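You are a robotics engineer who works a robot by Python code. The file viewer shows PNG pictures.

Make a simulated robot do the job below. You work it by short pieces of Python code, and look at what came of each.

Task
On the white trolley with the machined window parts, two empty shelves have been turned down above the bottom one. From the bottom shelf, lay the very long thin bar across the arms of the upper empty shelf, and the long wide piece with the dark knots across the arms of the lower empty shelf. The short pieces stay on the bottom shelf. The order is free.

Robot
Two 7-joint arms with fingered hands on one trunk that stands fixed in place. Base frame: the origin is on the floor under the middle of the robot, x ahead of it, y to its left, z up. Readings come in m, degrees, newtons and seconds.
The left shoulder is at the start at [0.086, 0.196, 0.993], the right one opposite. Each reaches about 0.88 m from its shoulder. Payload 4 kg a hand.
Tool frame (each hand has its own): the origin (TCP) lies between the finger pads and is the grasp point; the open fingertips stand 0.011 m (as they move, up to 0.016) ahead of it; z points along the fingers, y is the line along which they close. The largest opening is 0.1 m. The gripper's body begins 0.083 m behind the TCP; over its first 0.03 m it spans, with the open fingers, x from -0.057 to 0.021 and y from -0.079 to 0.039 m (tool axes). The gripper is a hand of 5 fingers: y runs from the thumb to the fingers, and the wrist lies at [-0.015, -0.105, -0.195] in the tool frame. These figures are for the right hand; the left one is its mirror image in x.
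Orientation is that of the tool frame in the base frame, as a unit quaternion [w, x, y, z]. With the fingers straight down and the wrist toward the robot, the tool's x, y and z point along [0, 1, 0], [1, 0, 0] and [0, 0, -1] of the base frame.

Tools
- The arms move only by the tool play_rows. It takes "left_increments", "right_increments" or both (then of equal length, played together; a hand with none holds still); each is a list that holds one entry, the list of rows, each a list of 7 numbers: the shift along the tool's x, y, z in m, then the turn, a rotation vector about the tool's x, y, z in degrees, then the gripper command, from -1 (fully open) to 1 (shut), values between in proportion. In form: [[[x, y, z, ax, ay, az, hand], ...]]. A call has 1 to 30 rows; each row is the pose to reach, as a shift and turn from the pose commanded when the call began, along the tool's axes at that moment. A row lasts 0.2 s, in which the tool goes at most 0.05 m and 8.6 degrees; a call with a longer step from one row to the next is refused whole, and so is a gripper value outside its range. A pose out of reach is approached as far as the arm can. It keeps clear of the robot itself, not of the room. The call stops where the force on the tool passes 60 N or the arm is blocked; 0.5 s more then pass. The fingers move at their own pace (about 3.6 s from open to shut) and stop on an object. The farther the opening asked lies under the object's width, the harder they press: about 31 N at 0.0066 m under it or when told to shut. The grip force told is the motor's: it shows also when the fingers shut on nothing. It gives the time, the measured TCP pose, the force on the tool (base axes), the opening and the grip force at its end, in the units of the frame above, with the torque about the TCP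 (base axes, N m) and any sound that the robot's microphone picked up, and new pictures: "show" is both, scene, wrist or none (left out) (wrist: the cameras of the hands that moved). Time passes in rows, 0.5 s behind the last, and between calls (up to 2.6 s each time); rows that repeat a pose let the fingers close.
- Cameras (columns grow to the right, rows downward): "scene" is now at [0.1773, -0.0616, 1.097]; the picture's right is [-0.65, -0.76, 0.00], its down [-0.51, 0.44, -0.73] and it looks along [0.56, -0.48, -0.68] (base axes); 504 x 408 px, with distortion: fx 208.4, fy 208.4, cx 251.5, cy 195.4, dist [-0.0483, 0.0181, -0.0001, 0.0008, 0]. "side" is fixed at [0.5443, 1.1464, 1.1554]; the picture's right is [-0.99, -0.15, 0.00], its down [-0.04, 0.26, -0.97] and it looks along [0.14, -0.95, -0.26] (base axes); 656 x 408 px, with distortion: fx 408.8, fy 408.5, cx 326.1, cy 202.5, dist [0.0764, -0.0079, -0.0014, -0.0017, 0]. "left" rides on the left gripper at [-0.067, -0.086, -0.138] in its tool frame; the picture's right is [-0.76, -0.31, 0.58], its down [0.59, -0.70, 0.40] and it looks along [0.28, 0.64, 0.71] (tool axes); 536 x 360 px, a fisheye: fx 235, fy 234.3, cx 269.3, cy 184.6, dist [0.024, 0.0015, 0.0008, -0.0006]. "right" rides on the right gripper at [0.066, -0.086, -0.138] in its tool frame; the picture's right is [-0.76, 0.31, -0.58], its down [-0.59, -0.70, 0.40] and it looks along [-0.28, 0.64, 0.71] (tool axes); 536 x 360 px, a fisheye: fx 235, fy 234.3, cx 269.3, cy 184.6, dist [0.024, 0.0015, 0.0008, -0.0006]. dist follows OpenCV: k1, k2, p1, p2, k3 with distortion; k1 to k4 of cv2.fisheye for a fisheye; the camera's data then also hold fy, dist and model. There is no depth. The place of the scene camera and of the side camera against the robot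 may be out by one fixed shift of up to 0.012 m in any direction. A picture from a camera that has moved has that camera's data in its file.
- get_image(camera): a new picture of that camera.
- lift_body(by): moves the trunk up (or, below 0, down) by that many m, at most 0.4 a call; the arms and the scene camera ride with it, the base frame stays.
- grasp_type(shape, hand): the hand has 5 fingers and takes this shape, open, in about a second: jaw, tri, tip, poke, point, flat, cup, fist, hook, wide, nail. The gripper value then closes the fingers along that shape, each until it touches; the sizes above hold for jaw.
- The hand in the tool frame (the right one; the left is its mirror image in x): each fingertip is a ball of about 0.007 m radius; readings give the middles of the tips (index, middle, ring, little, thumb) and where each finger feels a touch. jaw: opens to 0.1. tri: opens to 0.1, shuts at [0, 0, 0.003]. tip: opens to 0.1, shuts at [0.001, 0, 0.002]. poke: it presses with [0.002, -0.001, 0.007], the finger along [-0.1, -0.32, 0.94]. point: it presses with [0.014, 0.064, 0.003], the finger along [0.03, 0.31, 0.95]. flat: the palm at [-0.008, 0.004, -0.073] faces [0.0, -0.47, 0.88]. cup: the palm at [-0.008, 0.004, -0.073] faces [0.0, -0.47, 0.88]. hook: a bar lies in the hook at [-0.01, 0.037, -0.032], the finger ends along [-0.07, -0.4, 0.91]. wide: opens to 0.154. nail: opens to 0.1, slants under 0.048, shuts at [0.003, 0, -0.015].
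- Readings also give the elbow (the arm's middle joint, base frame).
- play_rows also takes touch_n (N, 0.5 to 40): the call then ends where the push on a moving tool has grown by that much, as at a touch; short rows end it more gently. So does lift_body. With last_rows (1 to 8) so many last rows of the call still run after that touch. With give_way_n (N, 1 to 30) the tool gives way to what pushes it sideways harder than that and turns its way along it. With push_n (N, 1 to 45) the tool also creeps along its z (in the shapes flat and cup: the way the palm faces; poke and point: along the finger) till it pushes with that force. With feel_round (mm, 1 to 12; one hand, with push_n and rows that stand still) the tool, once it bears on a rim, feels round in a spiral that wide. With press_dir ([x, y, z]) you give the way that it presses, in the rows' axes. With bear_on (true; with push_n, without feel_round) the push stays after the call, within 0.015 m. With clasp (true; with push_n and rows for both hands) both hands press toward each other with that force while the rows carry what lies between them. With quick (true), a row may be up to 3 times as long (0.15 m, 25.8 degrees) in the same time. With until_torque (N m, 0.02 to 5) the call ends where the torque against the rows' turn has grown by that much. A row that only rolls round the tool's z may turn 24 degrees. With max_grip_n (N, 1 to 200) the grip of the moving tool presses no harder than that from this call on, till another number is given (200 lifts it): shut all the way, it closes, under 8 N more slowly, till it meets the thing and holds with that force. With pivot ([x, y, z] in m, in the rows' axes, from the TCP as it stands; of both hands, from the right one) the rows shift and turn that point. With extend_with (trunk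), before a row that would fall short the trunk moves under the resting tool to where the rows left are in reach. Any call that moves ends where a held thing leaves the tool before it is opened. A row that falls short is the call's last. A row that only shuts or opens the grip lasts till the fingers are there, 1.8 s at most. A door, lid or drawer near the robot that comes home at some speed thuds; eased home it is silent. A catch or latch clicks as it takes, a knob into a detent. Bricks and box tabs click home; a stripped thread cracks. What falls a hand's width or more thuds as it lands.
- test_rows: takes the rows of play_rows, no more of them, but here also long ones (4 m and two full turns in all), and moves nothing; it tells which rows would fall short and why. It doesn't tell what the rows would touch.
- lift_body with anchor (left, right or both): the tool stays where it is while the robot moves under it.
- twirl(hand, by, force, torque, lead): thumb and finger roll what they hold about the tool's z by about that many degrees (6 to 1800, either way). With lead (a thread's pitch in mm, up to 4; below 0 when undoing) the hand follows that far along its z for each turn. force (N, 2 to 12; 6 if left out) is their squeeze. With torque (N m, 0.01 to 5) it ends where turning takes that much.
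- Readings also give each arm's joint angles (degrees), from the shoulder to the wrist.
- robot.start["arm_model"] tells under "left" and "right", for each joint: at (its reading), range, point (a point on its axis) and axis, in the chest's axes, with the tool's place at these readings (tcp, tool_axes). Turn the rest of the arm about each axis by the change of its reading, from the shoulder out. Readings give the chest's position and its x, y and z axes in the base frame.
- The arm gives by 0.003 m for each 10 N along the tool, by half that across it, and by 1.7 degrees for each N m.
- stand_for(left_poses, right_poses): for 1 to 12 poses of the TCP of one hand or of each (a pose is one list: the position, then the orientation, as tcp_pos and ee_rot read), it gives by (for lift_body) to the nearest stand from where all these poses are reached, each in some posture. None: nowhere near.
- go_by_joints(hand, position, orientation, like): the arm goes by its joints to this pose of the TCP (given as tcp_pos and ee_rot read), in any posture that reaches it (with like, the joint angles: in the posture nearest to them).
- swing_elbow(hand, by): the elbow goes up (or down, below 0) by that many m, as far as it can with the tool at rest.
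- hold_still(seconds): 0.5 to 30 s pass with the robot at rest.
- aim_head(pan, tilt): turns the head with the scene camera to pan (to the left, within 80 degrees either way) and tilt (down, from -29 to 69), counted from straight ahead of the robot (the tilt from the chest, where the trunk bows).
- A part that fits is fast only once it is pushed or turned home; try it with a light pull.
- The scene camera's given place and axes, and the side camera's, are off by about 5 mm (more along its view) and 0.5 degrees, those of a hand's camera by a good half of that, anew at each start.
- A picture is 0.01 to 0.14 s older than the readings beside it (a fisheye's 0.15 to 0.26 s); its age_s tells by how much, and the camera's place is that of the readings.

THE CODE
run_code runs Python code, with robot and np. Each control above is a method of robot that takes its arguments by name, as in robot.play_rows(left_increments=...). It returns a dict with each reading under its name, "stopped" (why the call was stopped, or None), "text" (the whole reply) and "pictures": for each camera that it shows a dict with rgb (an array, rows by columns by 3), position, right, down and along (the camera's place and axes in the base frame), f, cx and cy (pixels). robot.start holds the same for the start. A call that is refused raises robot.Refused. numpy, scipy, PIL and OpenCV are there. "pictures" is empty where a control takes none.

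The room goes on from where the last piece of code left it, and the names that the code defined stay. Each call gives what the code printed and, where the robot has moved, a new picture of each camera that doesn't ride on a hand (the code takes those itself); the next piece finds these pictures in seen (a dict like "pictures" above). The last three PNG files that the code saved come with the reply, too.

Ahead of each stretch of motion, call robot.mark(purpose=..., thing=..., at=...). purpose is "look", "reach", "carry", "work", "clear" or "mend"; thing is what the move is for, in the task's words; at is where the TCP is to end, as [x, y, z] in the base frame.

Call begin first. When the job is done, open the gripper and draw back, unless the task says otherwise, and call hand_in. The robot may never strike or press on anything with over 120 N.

Request:
begin()

```text
The code runs in /workdir/runs/start0.
t: 0.0
left_tcp_pos: [0.6026, 0.1427, 1.191]
left_ee_rot: [-0.001, 0.707, 0.707, 0.0]
left_force: [0.3, -0.4, 0.6]
left_torque: [0.01, -0.01, -0.01]
left_opening: 0.0999
left_grip_force: 0.1
left_shape: jaw
left_fingertips: [[-0.0054, 0.055, -0.0003], [0.0115, 0.0571, 0.0042], [0.0281, 0.0582, -0.0005], [0.0428, 0.0527, -0.0216], [0.0005, -0.0576, 0.0028]]
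left_joint angles: [126.4, 24.4, -52.5, 71.8, 66.3, -115.2, 38.1]
left_elbow: [0.3736, 0.3152, 1.1406]
right_tcp_pos: [0.4936, -0.2987, 1.2123]
right_ee_rot: [0.0, 0.707, 0.707, 0.0]
right_force: [-0.4, -0.4, -0.2]
right_torque: [0.02, 0.03, 0.0]
right_opening: 0.0998
right_grip_force: 0.1
right_shape: jaw
right_fingertips: [[0.0064, 0.0546, 0.0001], [-0.0112, 0.0578, 0.0041], [-0.0279, 0.0573, 0.0004], [-0.0435, 0.0526, -0.0218], [-0.0003, -0.0583, 0.0026]]
right_joint angles: [140.8, 51.7, -65.6, 85.4, 88.6, -115.2, 33.6]
right_elbow: [0.2649, -0.4494, 1.1484]
trunk travel left (down, up): [-0.194, 0.553]
chest position: [0.0677, 0.0001, 0.9977]
chest axes: [[0.9751, 0.0006, -0.2219], [-0.0006, 1.0, 0.0001], [0.2219, 0.0001, 0.9751]]
head pan, tilt: [-40.7, 42.7]
at 0 s; pictures: scene, side
```

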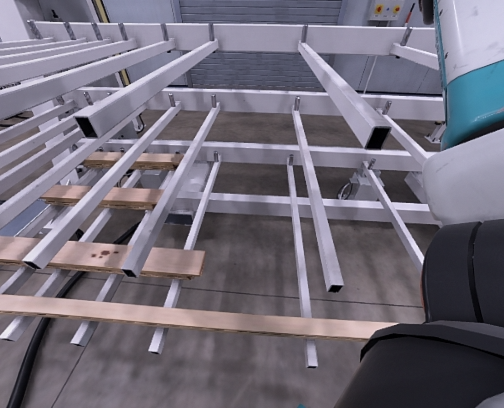

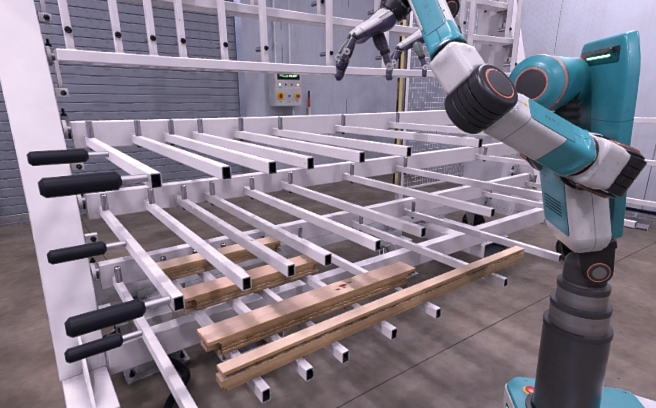

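```python
from PIL import Image
import cv2, json
s=robot.start
for k,v in s.items():
    if k not in ('pictures','text'): print(k,v)
for k,p in s['pictures'].items():
    print(k,{a:b for a,b in p.items() if a!='rgb'})
def save(p,name,sc=2,crop=None):
    a=p['rgb'] if isinstance(p,dict) else p
    if crop: a=a[crop[1]:crop[3],crop[0]:crop[2]]
    Image.fromarray(np.asarray(a,np.uint8)).resize((int(a.shape[1]*sc),int(a.shape[0]*sc)),Image.LANCZOS).save(name)
save(s['pictures']['scene'],'scene0.png',3)
save(s['pictures']['side'],'side0.png',2.5)
print([m for m in dir(robot) if not m.startswith('_')])
```

```text
stopped None
t 0.0
left_tcp_pos [0.6026, 0.1427, 1.191]
left_ee_rot [-0.001, 0.707, 0.707, 0.0]
left_force [0.3, -0.4, 0.6]
left_torque [0.01, -0.01, -0.01]
left_opening 0.0999
left_grip_force 0.1
left_shape jaw
left_fingertips [[-0.0054, 0.055, -0.0003], [0.0115, 0.0571, 0.0042], [0.0281, 0.0582, -0.0005], [0.0428, 0.0527, -0.0216], [0.0005, -0.0576, 0.0028]]
left_joint angles [126.4, 24.4, -52.5, 71.8, 66.3, -115.2, 38.1]
left_elbow [0.3736, 0.3152, 1.1406]
right_tcp_pos [0.4936, -0.2987, 1.2123]
right_ee_rot [0.0, 0.707, 0.707, 0.0]
right_force [-0.4, -0.4, -0.2]
right_torque [0.02, 0.03, 0.0]
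right_opening 0.0998
right_grip_force 0.1
right_shape jaw
right_fingertips [[0.0064, 0.0546, 0.0001], [-0.0112, 0.0578, 0.0041], [-0.0279, 0.0573, 0.0004], [-0.0435, 0.0526, -0.0218], [-0.0003, -0.0583, 0.0026]]
right_joint angles [140.8, 51.7, -65.6, 85.4, 88.6, -115.2, 33.6]
right_elbow [0.2649, -0.4494, 1.1484]
trunk travel left (down, up) [-0.194, 0.553]
chest position [0.0677, 0.0001, 0.9977]
chest axes [[0.9751, 0.0006, -0.2219], [-0.0006, 1.0, 0.0001], [0.2219, 0.0001, 0.9751]]
head pan, tilt [-40.7, 42.7]
arm_model {'left': {'at': [126.38, 24.36, -52.47, 71.79, 66.35, -115.17, 38.05], 'range': [[-66.0, 170.0], [-23.0, 147.0], [-147.0, 147.0], [2.0, 144.0], [-164.0, 164.0], [-115.0, 115.0], [-172.0, 172.0]], 'point': [[0.0195, 0.1253, 0.0002], [0.0195, 0.1962, 0.0002], [0.095, 0.2387, 0.0559], [0.2681, 0.3158, 0.2066], [0.304, 0.2781, 0.2987], [0.3332, 0.158, 0.4752], [0.3753, 0.1581, 0.4397]], 'axis': [[0.0, -1.0, 0.0001], [-0.5935, 0.0001, 0.8048], [-0.7332, -0.4125, -0.5406], [0.6729, -0.555, -0.4891], [-0.1357, 0.5574, -0.8191], [-0.3962, -0.7883, -0.4707], [-0.7642, -0.0011, 0.645]], 'slides': [False, False, False, False, False, False, False], 'tcp': [0.4791, 0.1432, 0.3085], 'tool_axes': [[-0.0017, 1.0, -0.0004], [0.975, 0.0018, 0.2221], [0.2221, 0.0, -0.975]]}, 'right': {'at': [140.85, 51.66, -65.64, 85.39, 88.56, -115.17, 33.57], 'range': [[-66.0, 170.0], [-23.0, 147.0], [-147.0, 147.0], [2.0, 144.0], [-164.0, 164.0], [-115.0, 115.0], [-172.0, 172.0]], 'point': [[0.0195, -0.1252, 0.0002], [0.0195, -0.1961, 0.0002], [0.0598, -0.2769, 0.0498], [0.1578, -0.4481, 0.1902], [0.1857, -0.4226, 0.289], [0.2206, -0.3148, 0.4723], [0.2626, -0.3148, 0.4368]], 'axis': [[0.0, -1.0, 0.0001], [0.7758, 0.0, -0.631], [0.3914, -0.7843, 0.4813], [-0.9109, -0.2558, 0.3239], [0.1619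, 0.5003, 0.8506], [0.3567, -0.8333, 0.4223], [0.7639, -0.0001, -0.6453]], 'slides': [False, False, False, False, False, False, False], 'tcp': [0.3664, -0.2998, 0.3055], 'tool_axes': [[0.0002, 1.0, 0.0001], [0.9751, -0.0002, 0.2217], [0.2217, 0.0, -0.9751]]}}
scene {'position': array([ 0.1773, -0.0616,  1.097 ]), 'right': array([-6.516e-01, -7.585e-01,  3.000e-04]), 'down': array([-0.5144,  0.4417, -0.735 ]), 'along': array([ 0.5574, -0.4791, -0.678 ]), 'f': 208.4, 'cx': 251.5, 'cy': 195.4, 'fy': 208.4, 'dist': array([-0.0483,  0.0181, -0.0001,  0.0008,  0.    ]), 'model': 'radial', 'age_s': 0.016}
right {'position': array([ 0.4067, -0.234 ,  1.3512]), 'right': array([ 0.3066, -0.757 ,  0.577 ]), 'down': array([-0.7022, -0.5891, -0.3998]), 'along': array([ 0.6425, -0.2825, -0.7123]), 'f': 235.0, 'cx': 269.3, 'cy': 184.6, 'fy': 234.3, 'dist': array([ 0.024 ,  0.0015,  0.0008, -0.0006]), 'model': 'fisheye', 'age_s': 0.187}
left {'position': array([0.5169, 0.0748, 1.329 ]), 'right': array([-0.3043, -0.7575, -0.5776]), 'down': array([-0.7057,  0.5865, -0.3975]), 'along': array([ 0.6399,  0.2867, -0.713 ]), 'f': 235.0, 'cx': 269.3, 'cy': 184.6, 'fy': 234.3, 'dist': array([ 0.024 ,  0.0015,  0.0008, -0.0006]), 'model': 'fisheye', 'age_s': 0.201}
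side {'position': array([0.5443, 1.1464, 1.1554]), 'right': array([-0.9889, -0.1485,  0.    ]), 'down': array([-0.0386,  0.2568, -0.9657]), 'along': array([ 0.1434, -0.955 , -0.2597]), 'f': 408.8, 'cx': 326.1, 'cy': 202.5, 'fy': 408.5, 'dist': array([ 0.0764, -0.0079, -0.0014, -0.0017,  0.    ]), 'model': 'radial', 'age_s': 0.042}
['Refused', 'start']
at 0 s; pictures: scene0.png, side0.png
```

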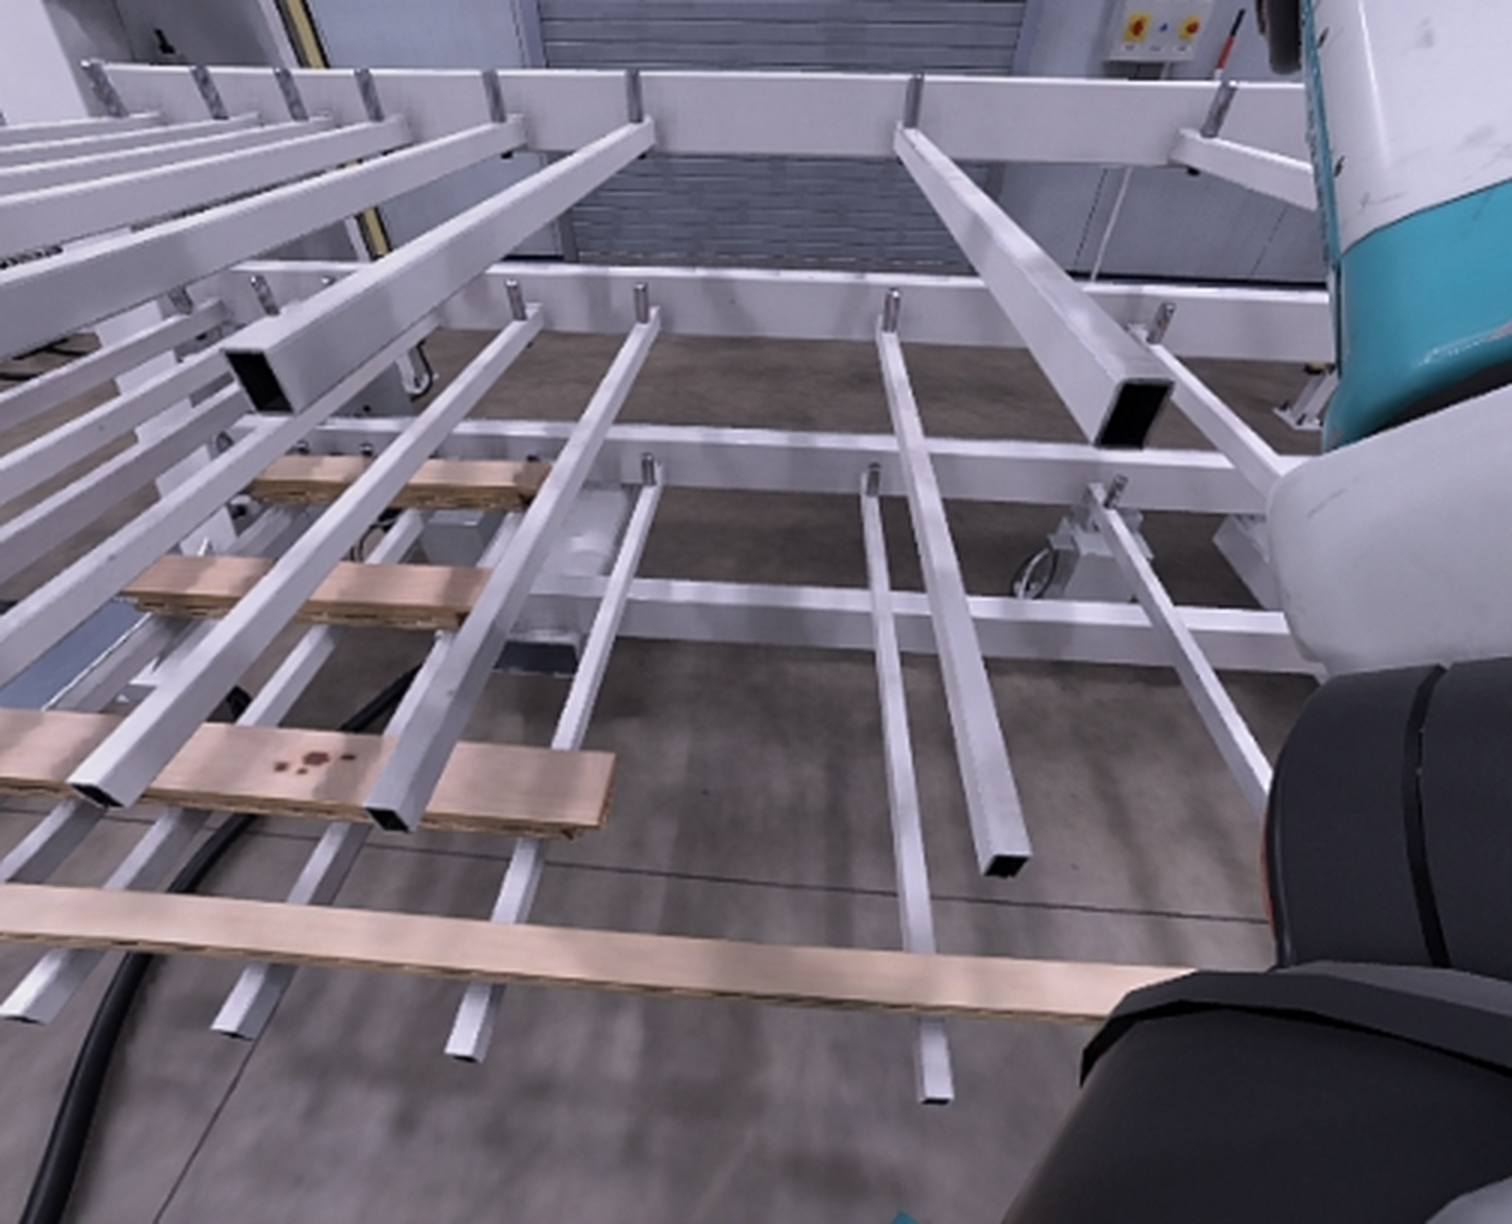

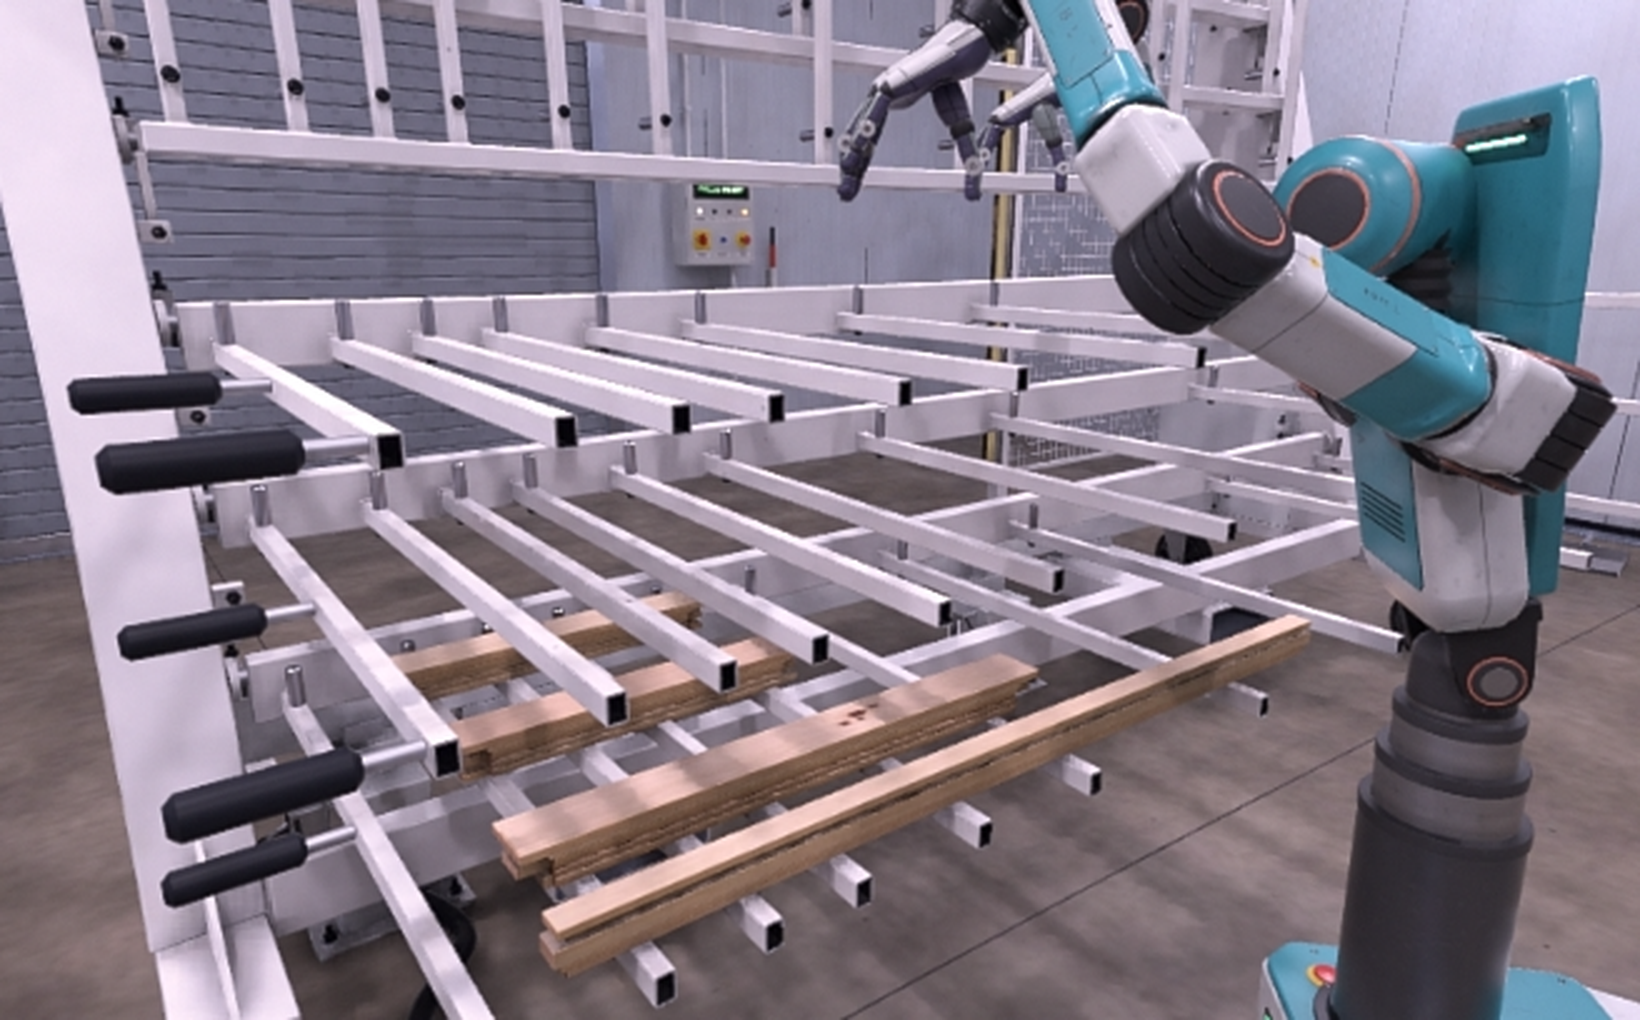

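```python
save(s['pictures']['left'],'left0.png',3)
save(s['pictures']['right'],'right0.png',3)
```

```text
at 0 s; pictures: left0.png, right0.png
```

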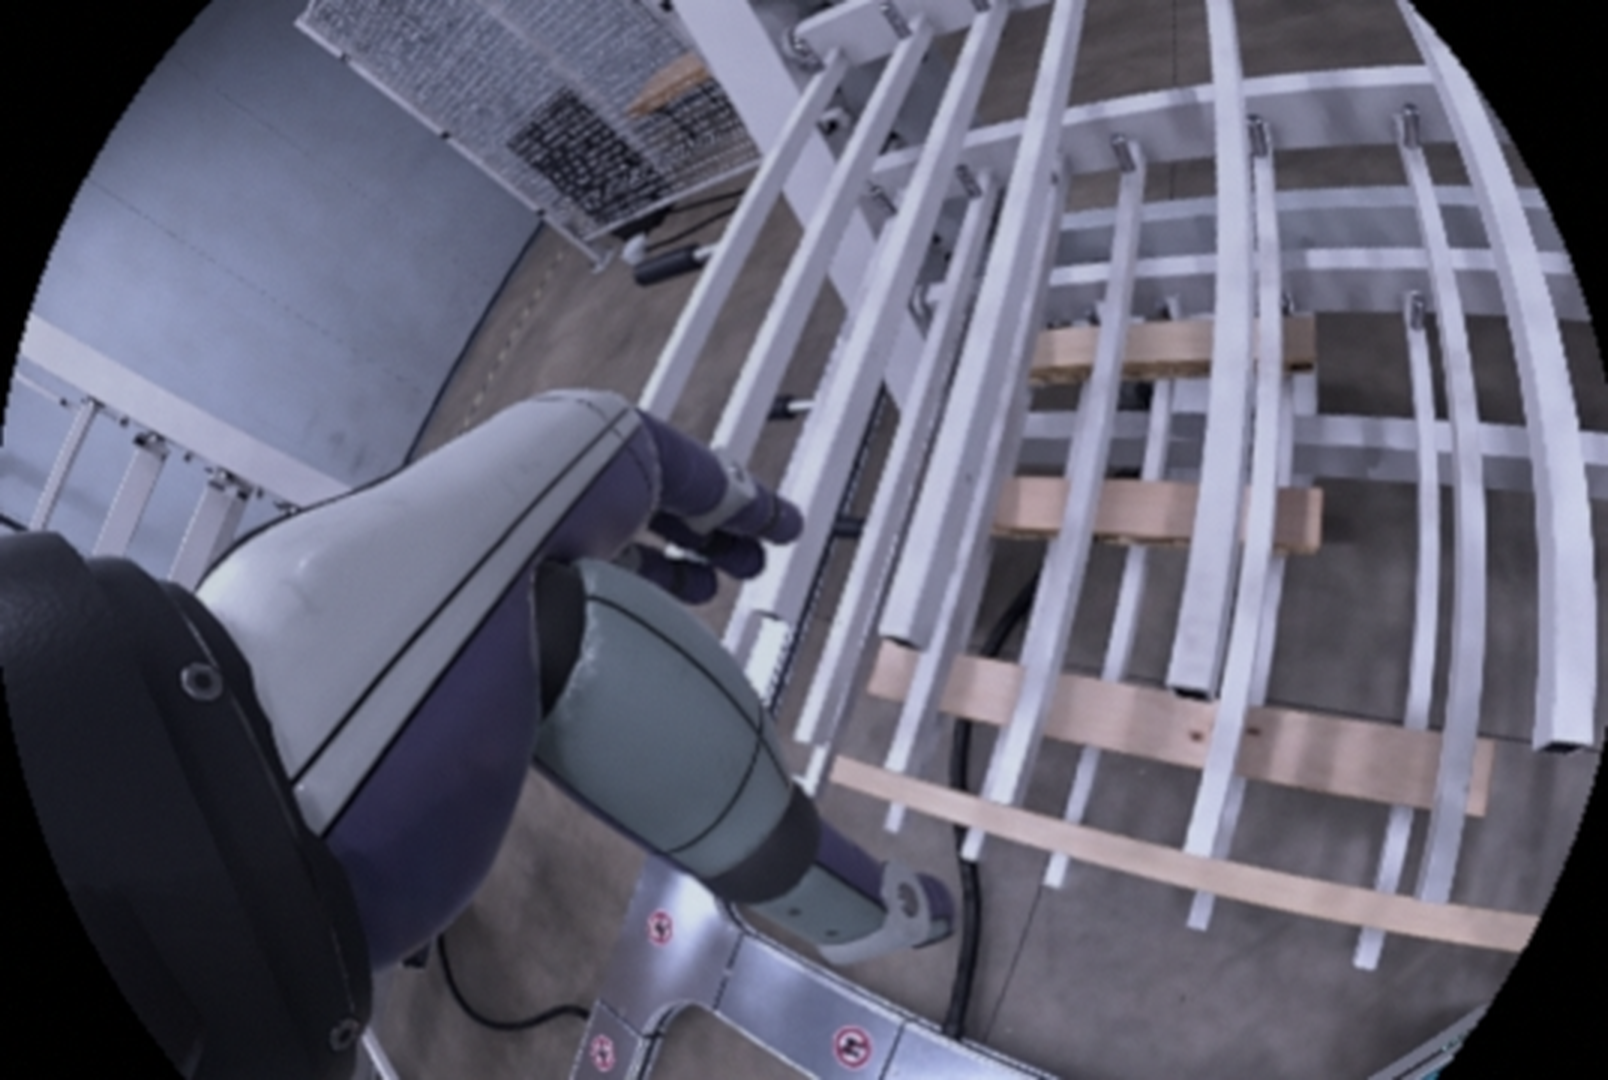

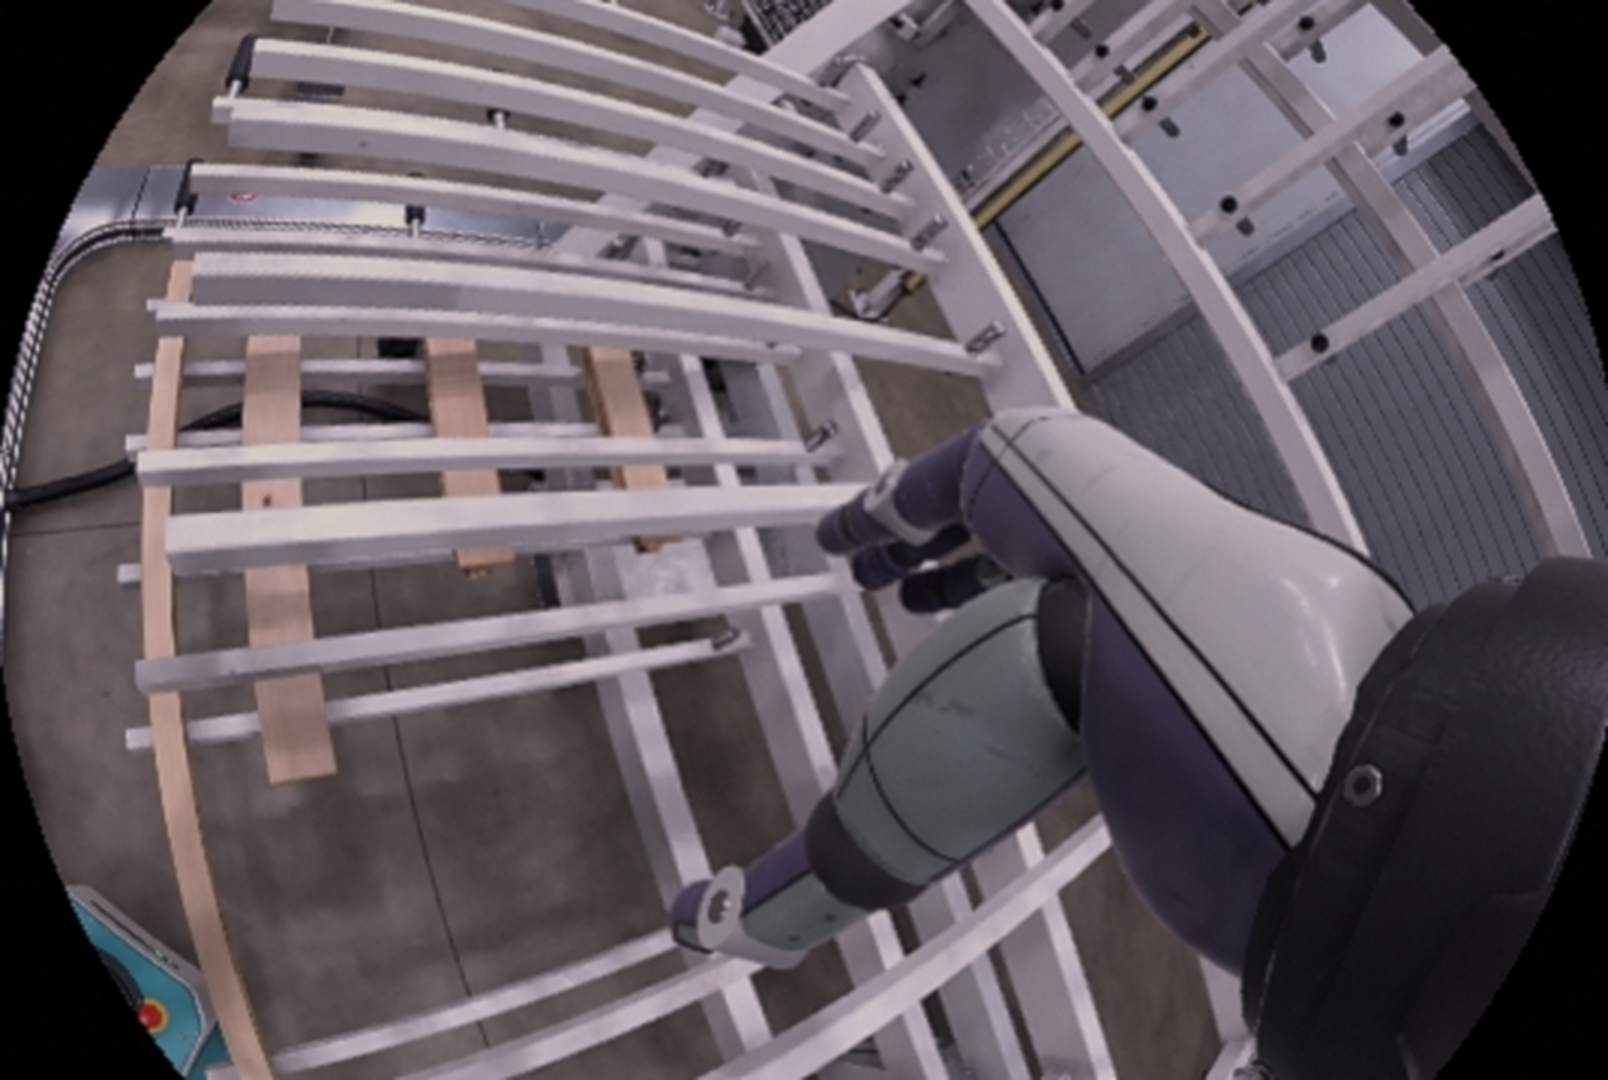

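```python
from scipy.spatial.transform import Rotation as Rot
from scipy.optimize import least_squares
np.set_printoptions(precision=4,suppress=True,linewidth=150)
def KD(p):
    return np.array([[p['f'],0,p['cx']],[0,p.get('fy',p['f']),p['cy']],[0,0,1.]]),np.array(p['dist'],float)
def camR(p):
    R=np.array([p['right'],p['down'],p['along']]).T
    u,_,vt=np.linalg.svd(R); return u@vt
def ray(p,uv,sc=1):
    u=(np.array(uv,float)+.5)/sc-.5
    K,D=KD(p)
    if p['model']=='fisheye': n=cv2.fisheye.undistortPoints(u.reshape(1,1,2),K,D).ravel()
    else: n=cv2.undistortPointsIter(u.reshape(1,1,2),K,D,None,None,(3,100,1e-9)).ravel()
    d=camR(p)@np.array([n[0],n[1],1]); return np.array(p['position']),d/np.linalg.norm(d)
def proj(p,X,sc=1):
    X=np.atleast_2d(np.array(X,float)); c=(X-p['position'])@camR(p)
    K,D=KD(p)
    if p['model']=='fisheye':
        r=np.hypot(c[:,0],c[:,1]); th=np.arctan2(r,c[:,2]); td=th*(1+D[0]*th**2+D[1]*th**4+D[2]*th**6+D[3]*th**8)
        u=np.stack([K[0,0]*td*c[:,0]/(r+1e-12)+K[0,2],K[1,1]*td*c[:,1]/(r+1e-12)+K[1,2]],1)
    else:
        u=cv2.projectPoints(c,np.zeros(3),np.zeros(3),K,D)[0].reshape(-1,2)
        u[c[:,2]<0.02]=np.nan
    return (u+.5)*sc-.5
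def tri(rays):
    A=np.zeros((3,3));b=np.zeros(3)
    for o,d in rays:
        M=np.eye(3)-np.outer(d,d);A+=M;b+=M@o
    X=np.linalg.solve(A,b)
    return X,[round(float(np.linalg.norm(np.cross(X-o,d))),4) for o,d in rays]
def onz(r,z):
    o,d=r; return o+d*(z-o[2])/d[2]
P0=s['pictures']
side={'U1':(387,451),'U2':(566,430),'U3':(681,418),'U4':(777,407),'U5':(905,391),'U6':(1021,377),'U7':(1200,356),
'M1':(444,758),'M2':(617,708),'M3':(728,675),'M4':(820,648),'M5':(944,611),'M6':(1058,578),'M7':(1232,530),
'B2':(663,988),'B3':(771,935),'B4':(863,890),'B5':(985,831),'B6':(1094,781),'B7':(1263,705),'B8':(1400,643),
'pU6':(700,320),'pU7':(859,313),'pU5':(603,326),'pU4':(501,331),'pU3':(429,334),'pU2':(344,338),'pU1':(224,344),'pU8':(994,307),
'pM6':(727,456),'pM7':(881,436),'pM5':(631,472),'pM8':(1014,417),'pB7':(902,557),'pB8':(1033,527),'knot':(857,714),'Wfr':(1003,654),'Wnr':(1037,670)}
scn={'U6':(258,381),'U7':(1134,415),'M5':(97,795),'M6':(389,818),'M7':(1004,865),'B4':(20,1018),'B5':(232,1033),'B6':(463,1056),'B7':(935,1101),
'pU6':(635,122),'pU7':(911,127),'pU5':(498,121),'pU4':(375,120),'pU3':(298,119),'pU2':(216,118),'pU1':(114,115),'pU8':(1211,136),
'pM6':(643,322),'pM7':(889,331),'pM5':(519,319),'pM8':(1154,343),'pB7':(871,495),'pB8':(1109,507),'knot':(317,759),'Wfr':(615,753),'Wnr':(601,823)}
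for k in scn:
    print(k,*tri([ray(P0['side'],side[k],2.5),ray(P0['scene'],scn[k],3)]))
```

```text
U6 [ 0.4856 -0.0634  0.9923] [0.0002, 0.0002]
U7 [ 0.2432 -0.2976  0.9924] [0.0006, 0.0006]
M5 [0.5623 0.1157 0.767 ] [0.0012, 0.0012]
M6 [ 0.4353 -0.0123  0.7673] [0.0018, 0.0018]
M7 [ 0.1939 -0.2513  0.7669] [0.0042, 0.0042]
B4 [0.629  0.2862 0.5424] [0.002, 0.002]
B5 [0.5123 0.1679 0.5427] [0.0022, 0.0022]
B6 [0.3871 0.0407 0.5401] [0.0024, 0.0024]
B7 [ 0.1441 -0.2023  0.5379] [0.0038, 0.0038]
pU6 [ 1.001  -0.57    1.0081] [0.0014, 0.0014]
pU7 [ 0.7554 -0.8066  1.0057] [0.001, 0.001]
pU5 [ 1.1268 -0.4452  1.008 ] [0.0001, 0.0001]
pU4 [ 1.2429 -0.3293  1.009 ] [0.0009, 0.0009]
pU3 [ 1.3158 -0.2551  1.01  ] [0.0012, 0.0012]
pU2 [ 1.3939 -0.1753  1.0103] [0.0016, 0.0016]
pU1 [ 1.4924 -0.0766  1.0102] [0.0026, 0.0026]
pU8 [ 0.5005 -1.0478  1.003 ] [0.0001, 0.0001]
pM6 [ 0.947 -0.517  0.786] [0.0009, 0.0009]
pM7 [ 0.7053 -0.7535  0.7831] [0.0003, 0.0003]
pM5 [ 1.0751 -0.3922  0.7842] [0.0011, 0.0011]
pM8 [ 0.4507 -0.9902  0.785 ] [0.0011, 0.0011]
pB7 [ 0.658  -0.7042  0.5615] [0.0012, 0.0012]
pB8 [ 0.404  -0.9464  0.5638] [0.0032, 0.0032]
knot [0.6625 0.0444 0.6059] [0.0027, 0.0027]
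Wfr [ 0.4896 -0.1659  0.6062] [0.0056, 0.0056]
Wnr [ 0.4449 -0.1234  0.6024] [0.0027, 0.0027]
at 0 s; pictures: none, as the robot has not moved
```

```python
def avg(cam,n=6):
    ps=[robot.get_image(camera=cam)['pictures'][cam] for _ in range(n)]
    p=dict(ps[-1]); p['rgb']=np.mean([q['rgb'].astype(float) for q in ps],0).round().astype(np.uint8); return p
A0={c:avg(c) for c in ['scene','side','left','right']}
robot.mark(purpose="look",thing="the very long thin bar and the long wide piece on the bottom shelf",at=list(s['left_tcp_pos']))
r=robot.aim_head(pan=10,tilt=42)
print(r['text'])
A1=avg('scene')
save(A1,'scene1.png',3)
```

```text
t: 1.6
left_tcp_pos: [0.6029, 0.1427, 1.1907]
left_ee_rot: [-0.001, 0.707, 0.707, 0.0]
left_force: [0.8, 0.6, -0.4]
left_torque: [0.0, 0.06, 0.03]
left_opening: 0.0999
left_grip_force: 0.0
left_shape: jaw
left_fingertips: [[-0.0054, 0.055, -0.0003], [0.0115, 0.0571, 0.0042], [0.0281, 0.0582, -0.0005], [0.0428, 0.0527, -0.0216], [0.0005, -0.0576, 0.0028]]
left_joint angles: [126.4, 24.3, -52.5, 71.7, 66.3, -115.2, 38.0]
left_elbow: [0.3736, 0.3152, 1.1406]
right_tcp_pos: [0.4935, -0.2988, 1.2126]
right_ee_rot: [-0.001, 0.707, 0.707, -0.001]
right_force: [0.3, -0.3, -0.1]
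right_torque: [0.02, 0.03, -0.01]
right_opening: 0.0998
right_grip_force: 0.1
right_shape: jaw
right_fingertips: [[0.0064, 0.0546, 0.0001], [-0.0112, 0.0578, 0.0041], [-0.0279, 0.0573, 0.0004], [-0.0435, 0.0526, -0.0218], [-0.0003, -0.0583, 0.0026]]
right_joint angles: [140.9, 51.6, -65.6, 85.3, 88.6, -115.2, 33.5]
right_elbow: [0.2649, -0.4494, 1.1484]
trunk travel left (down, up): [-0.194, 0.553]
chest position: [0.0677, 0.0001, 0.9977]
chest axes: [[0.9751, 0.0006, -0.2219], [-0.0006, 1.0, 0.0001], [0.2219, 0.0001, 0.9751]]
head pan, tilt: [9.9, 42.0]
at 2 s; pictures: scene, side, scene1.png
```

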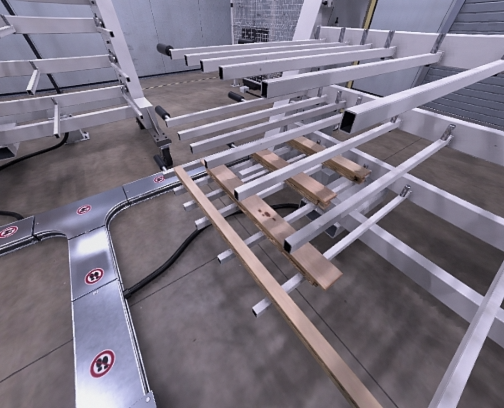

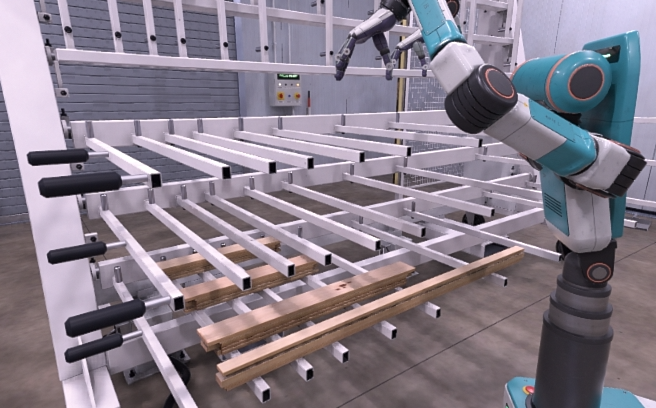

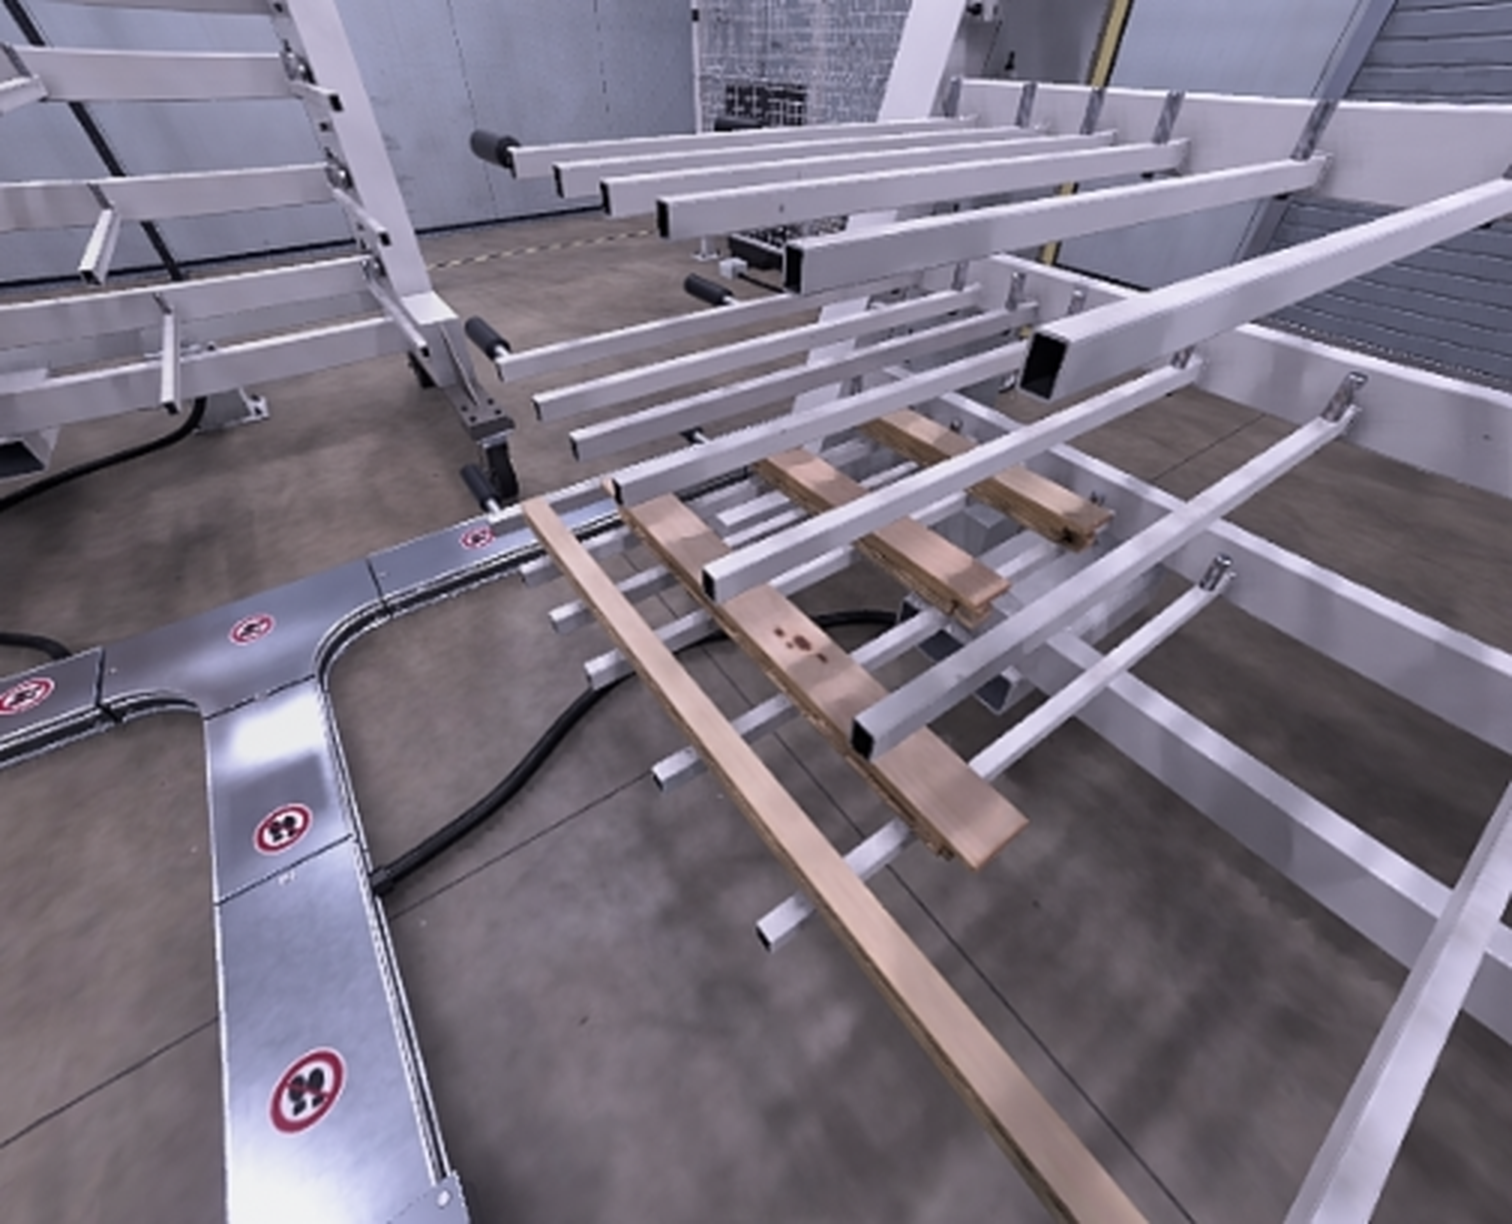

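```python
save(A0['side'],'c1.png',12,(185,305,305,405))
save(A0['side'],'c2.png',12,(430,225,550,325))
save(A0['side'],'c3.png',12,(320,240,440,340))
```

```text
at 2 s; pictures: c1.png, c2.png, c3.png
```

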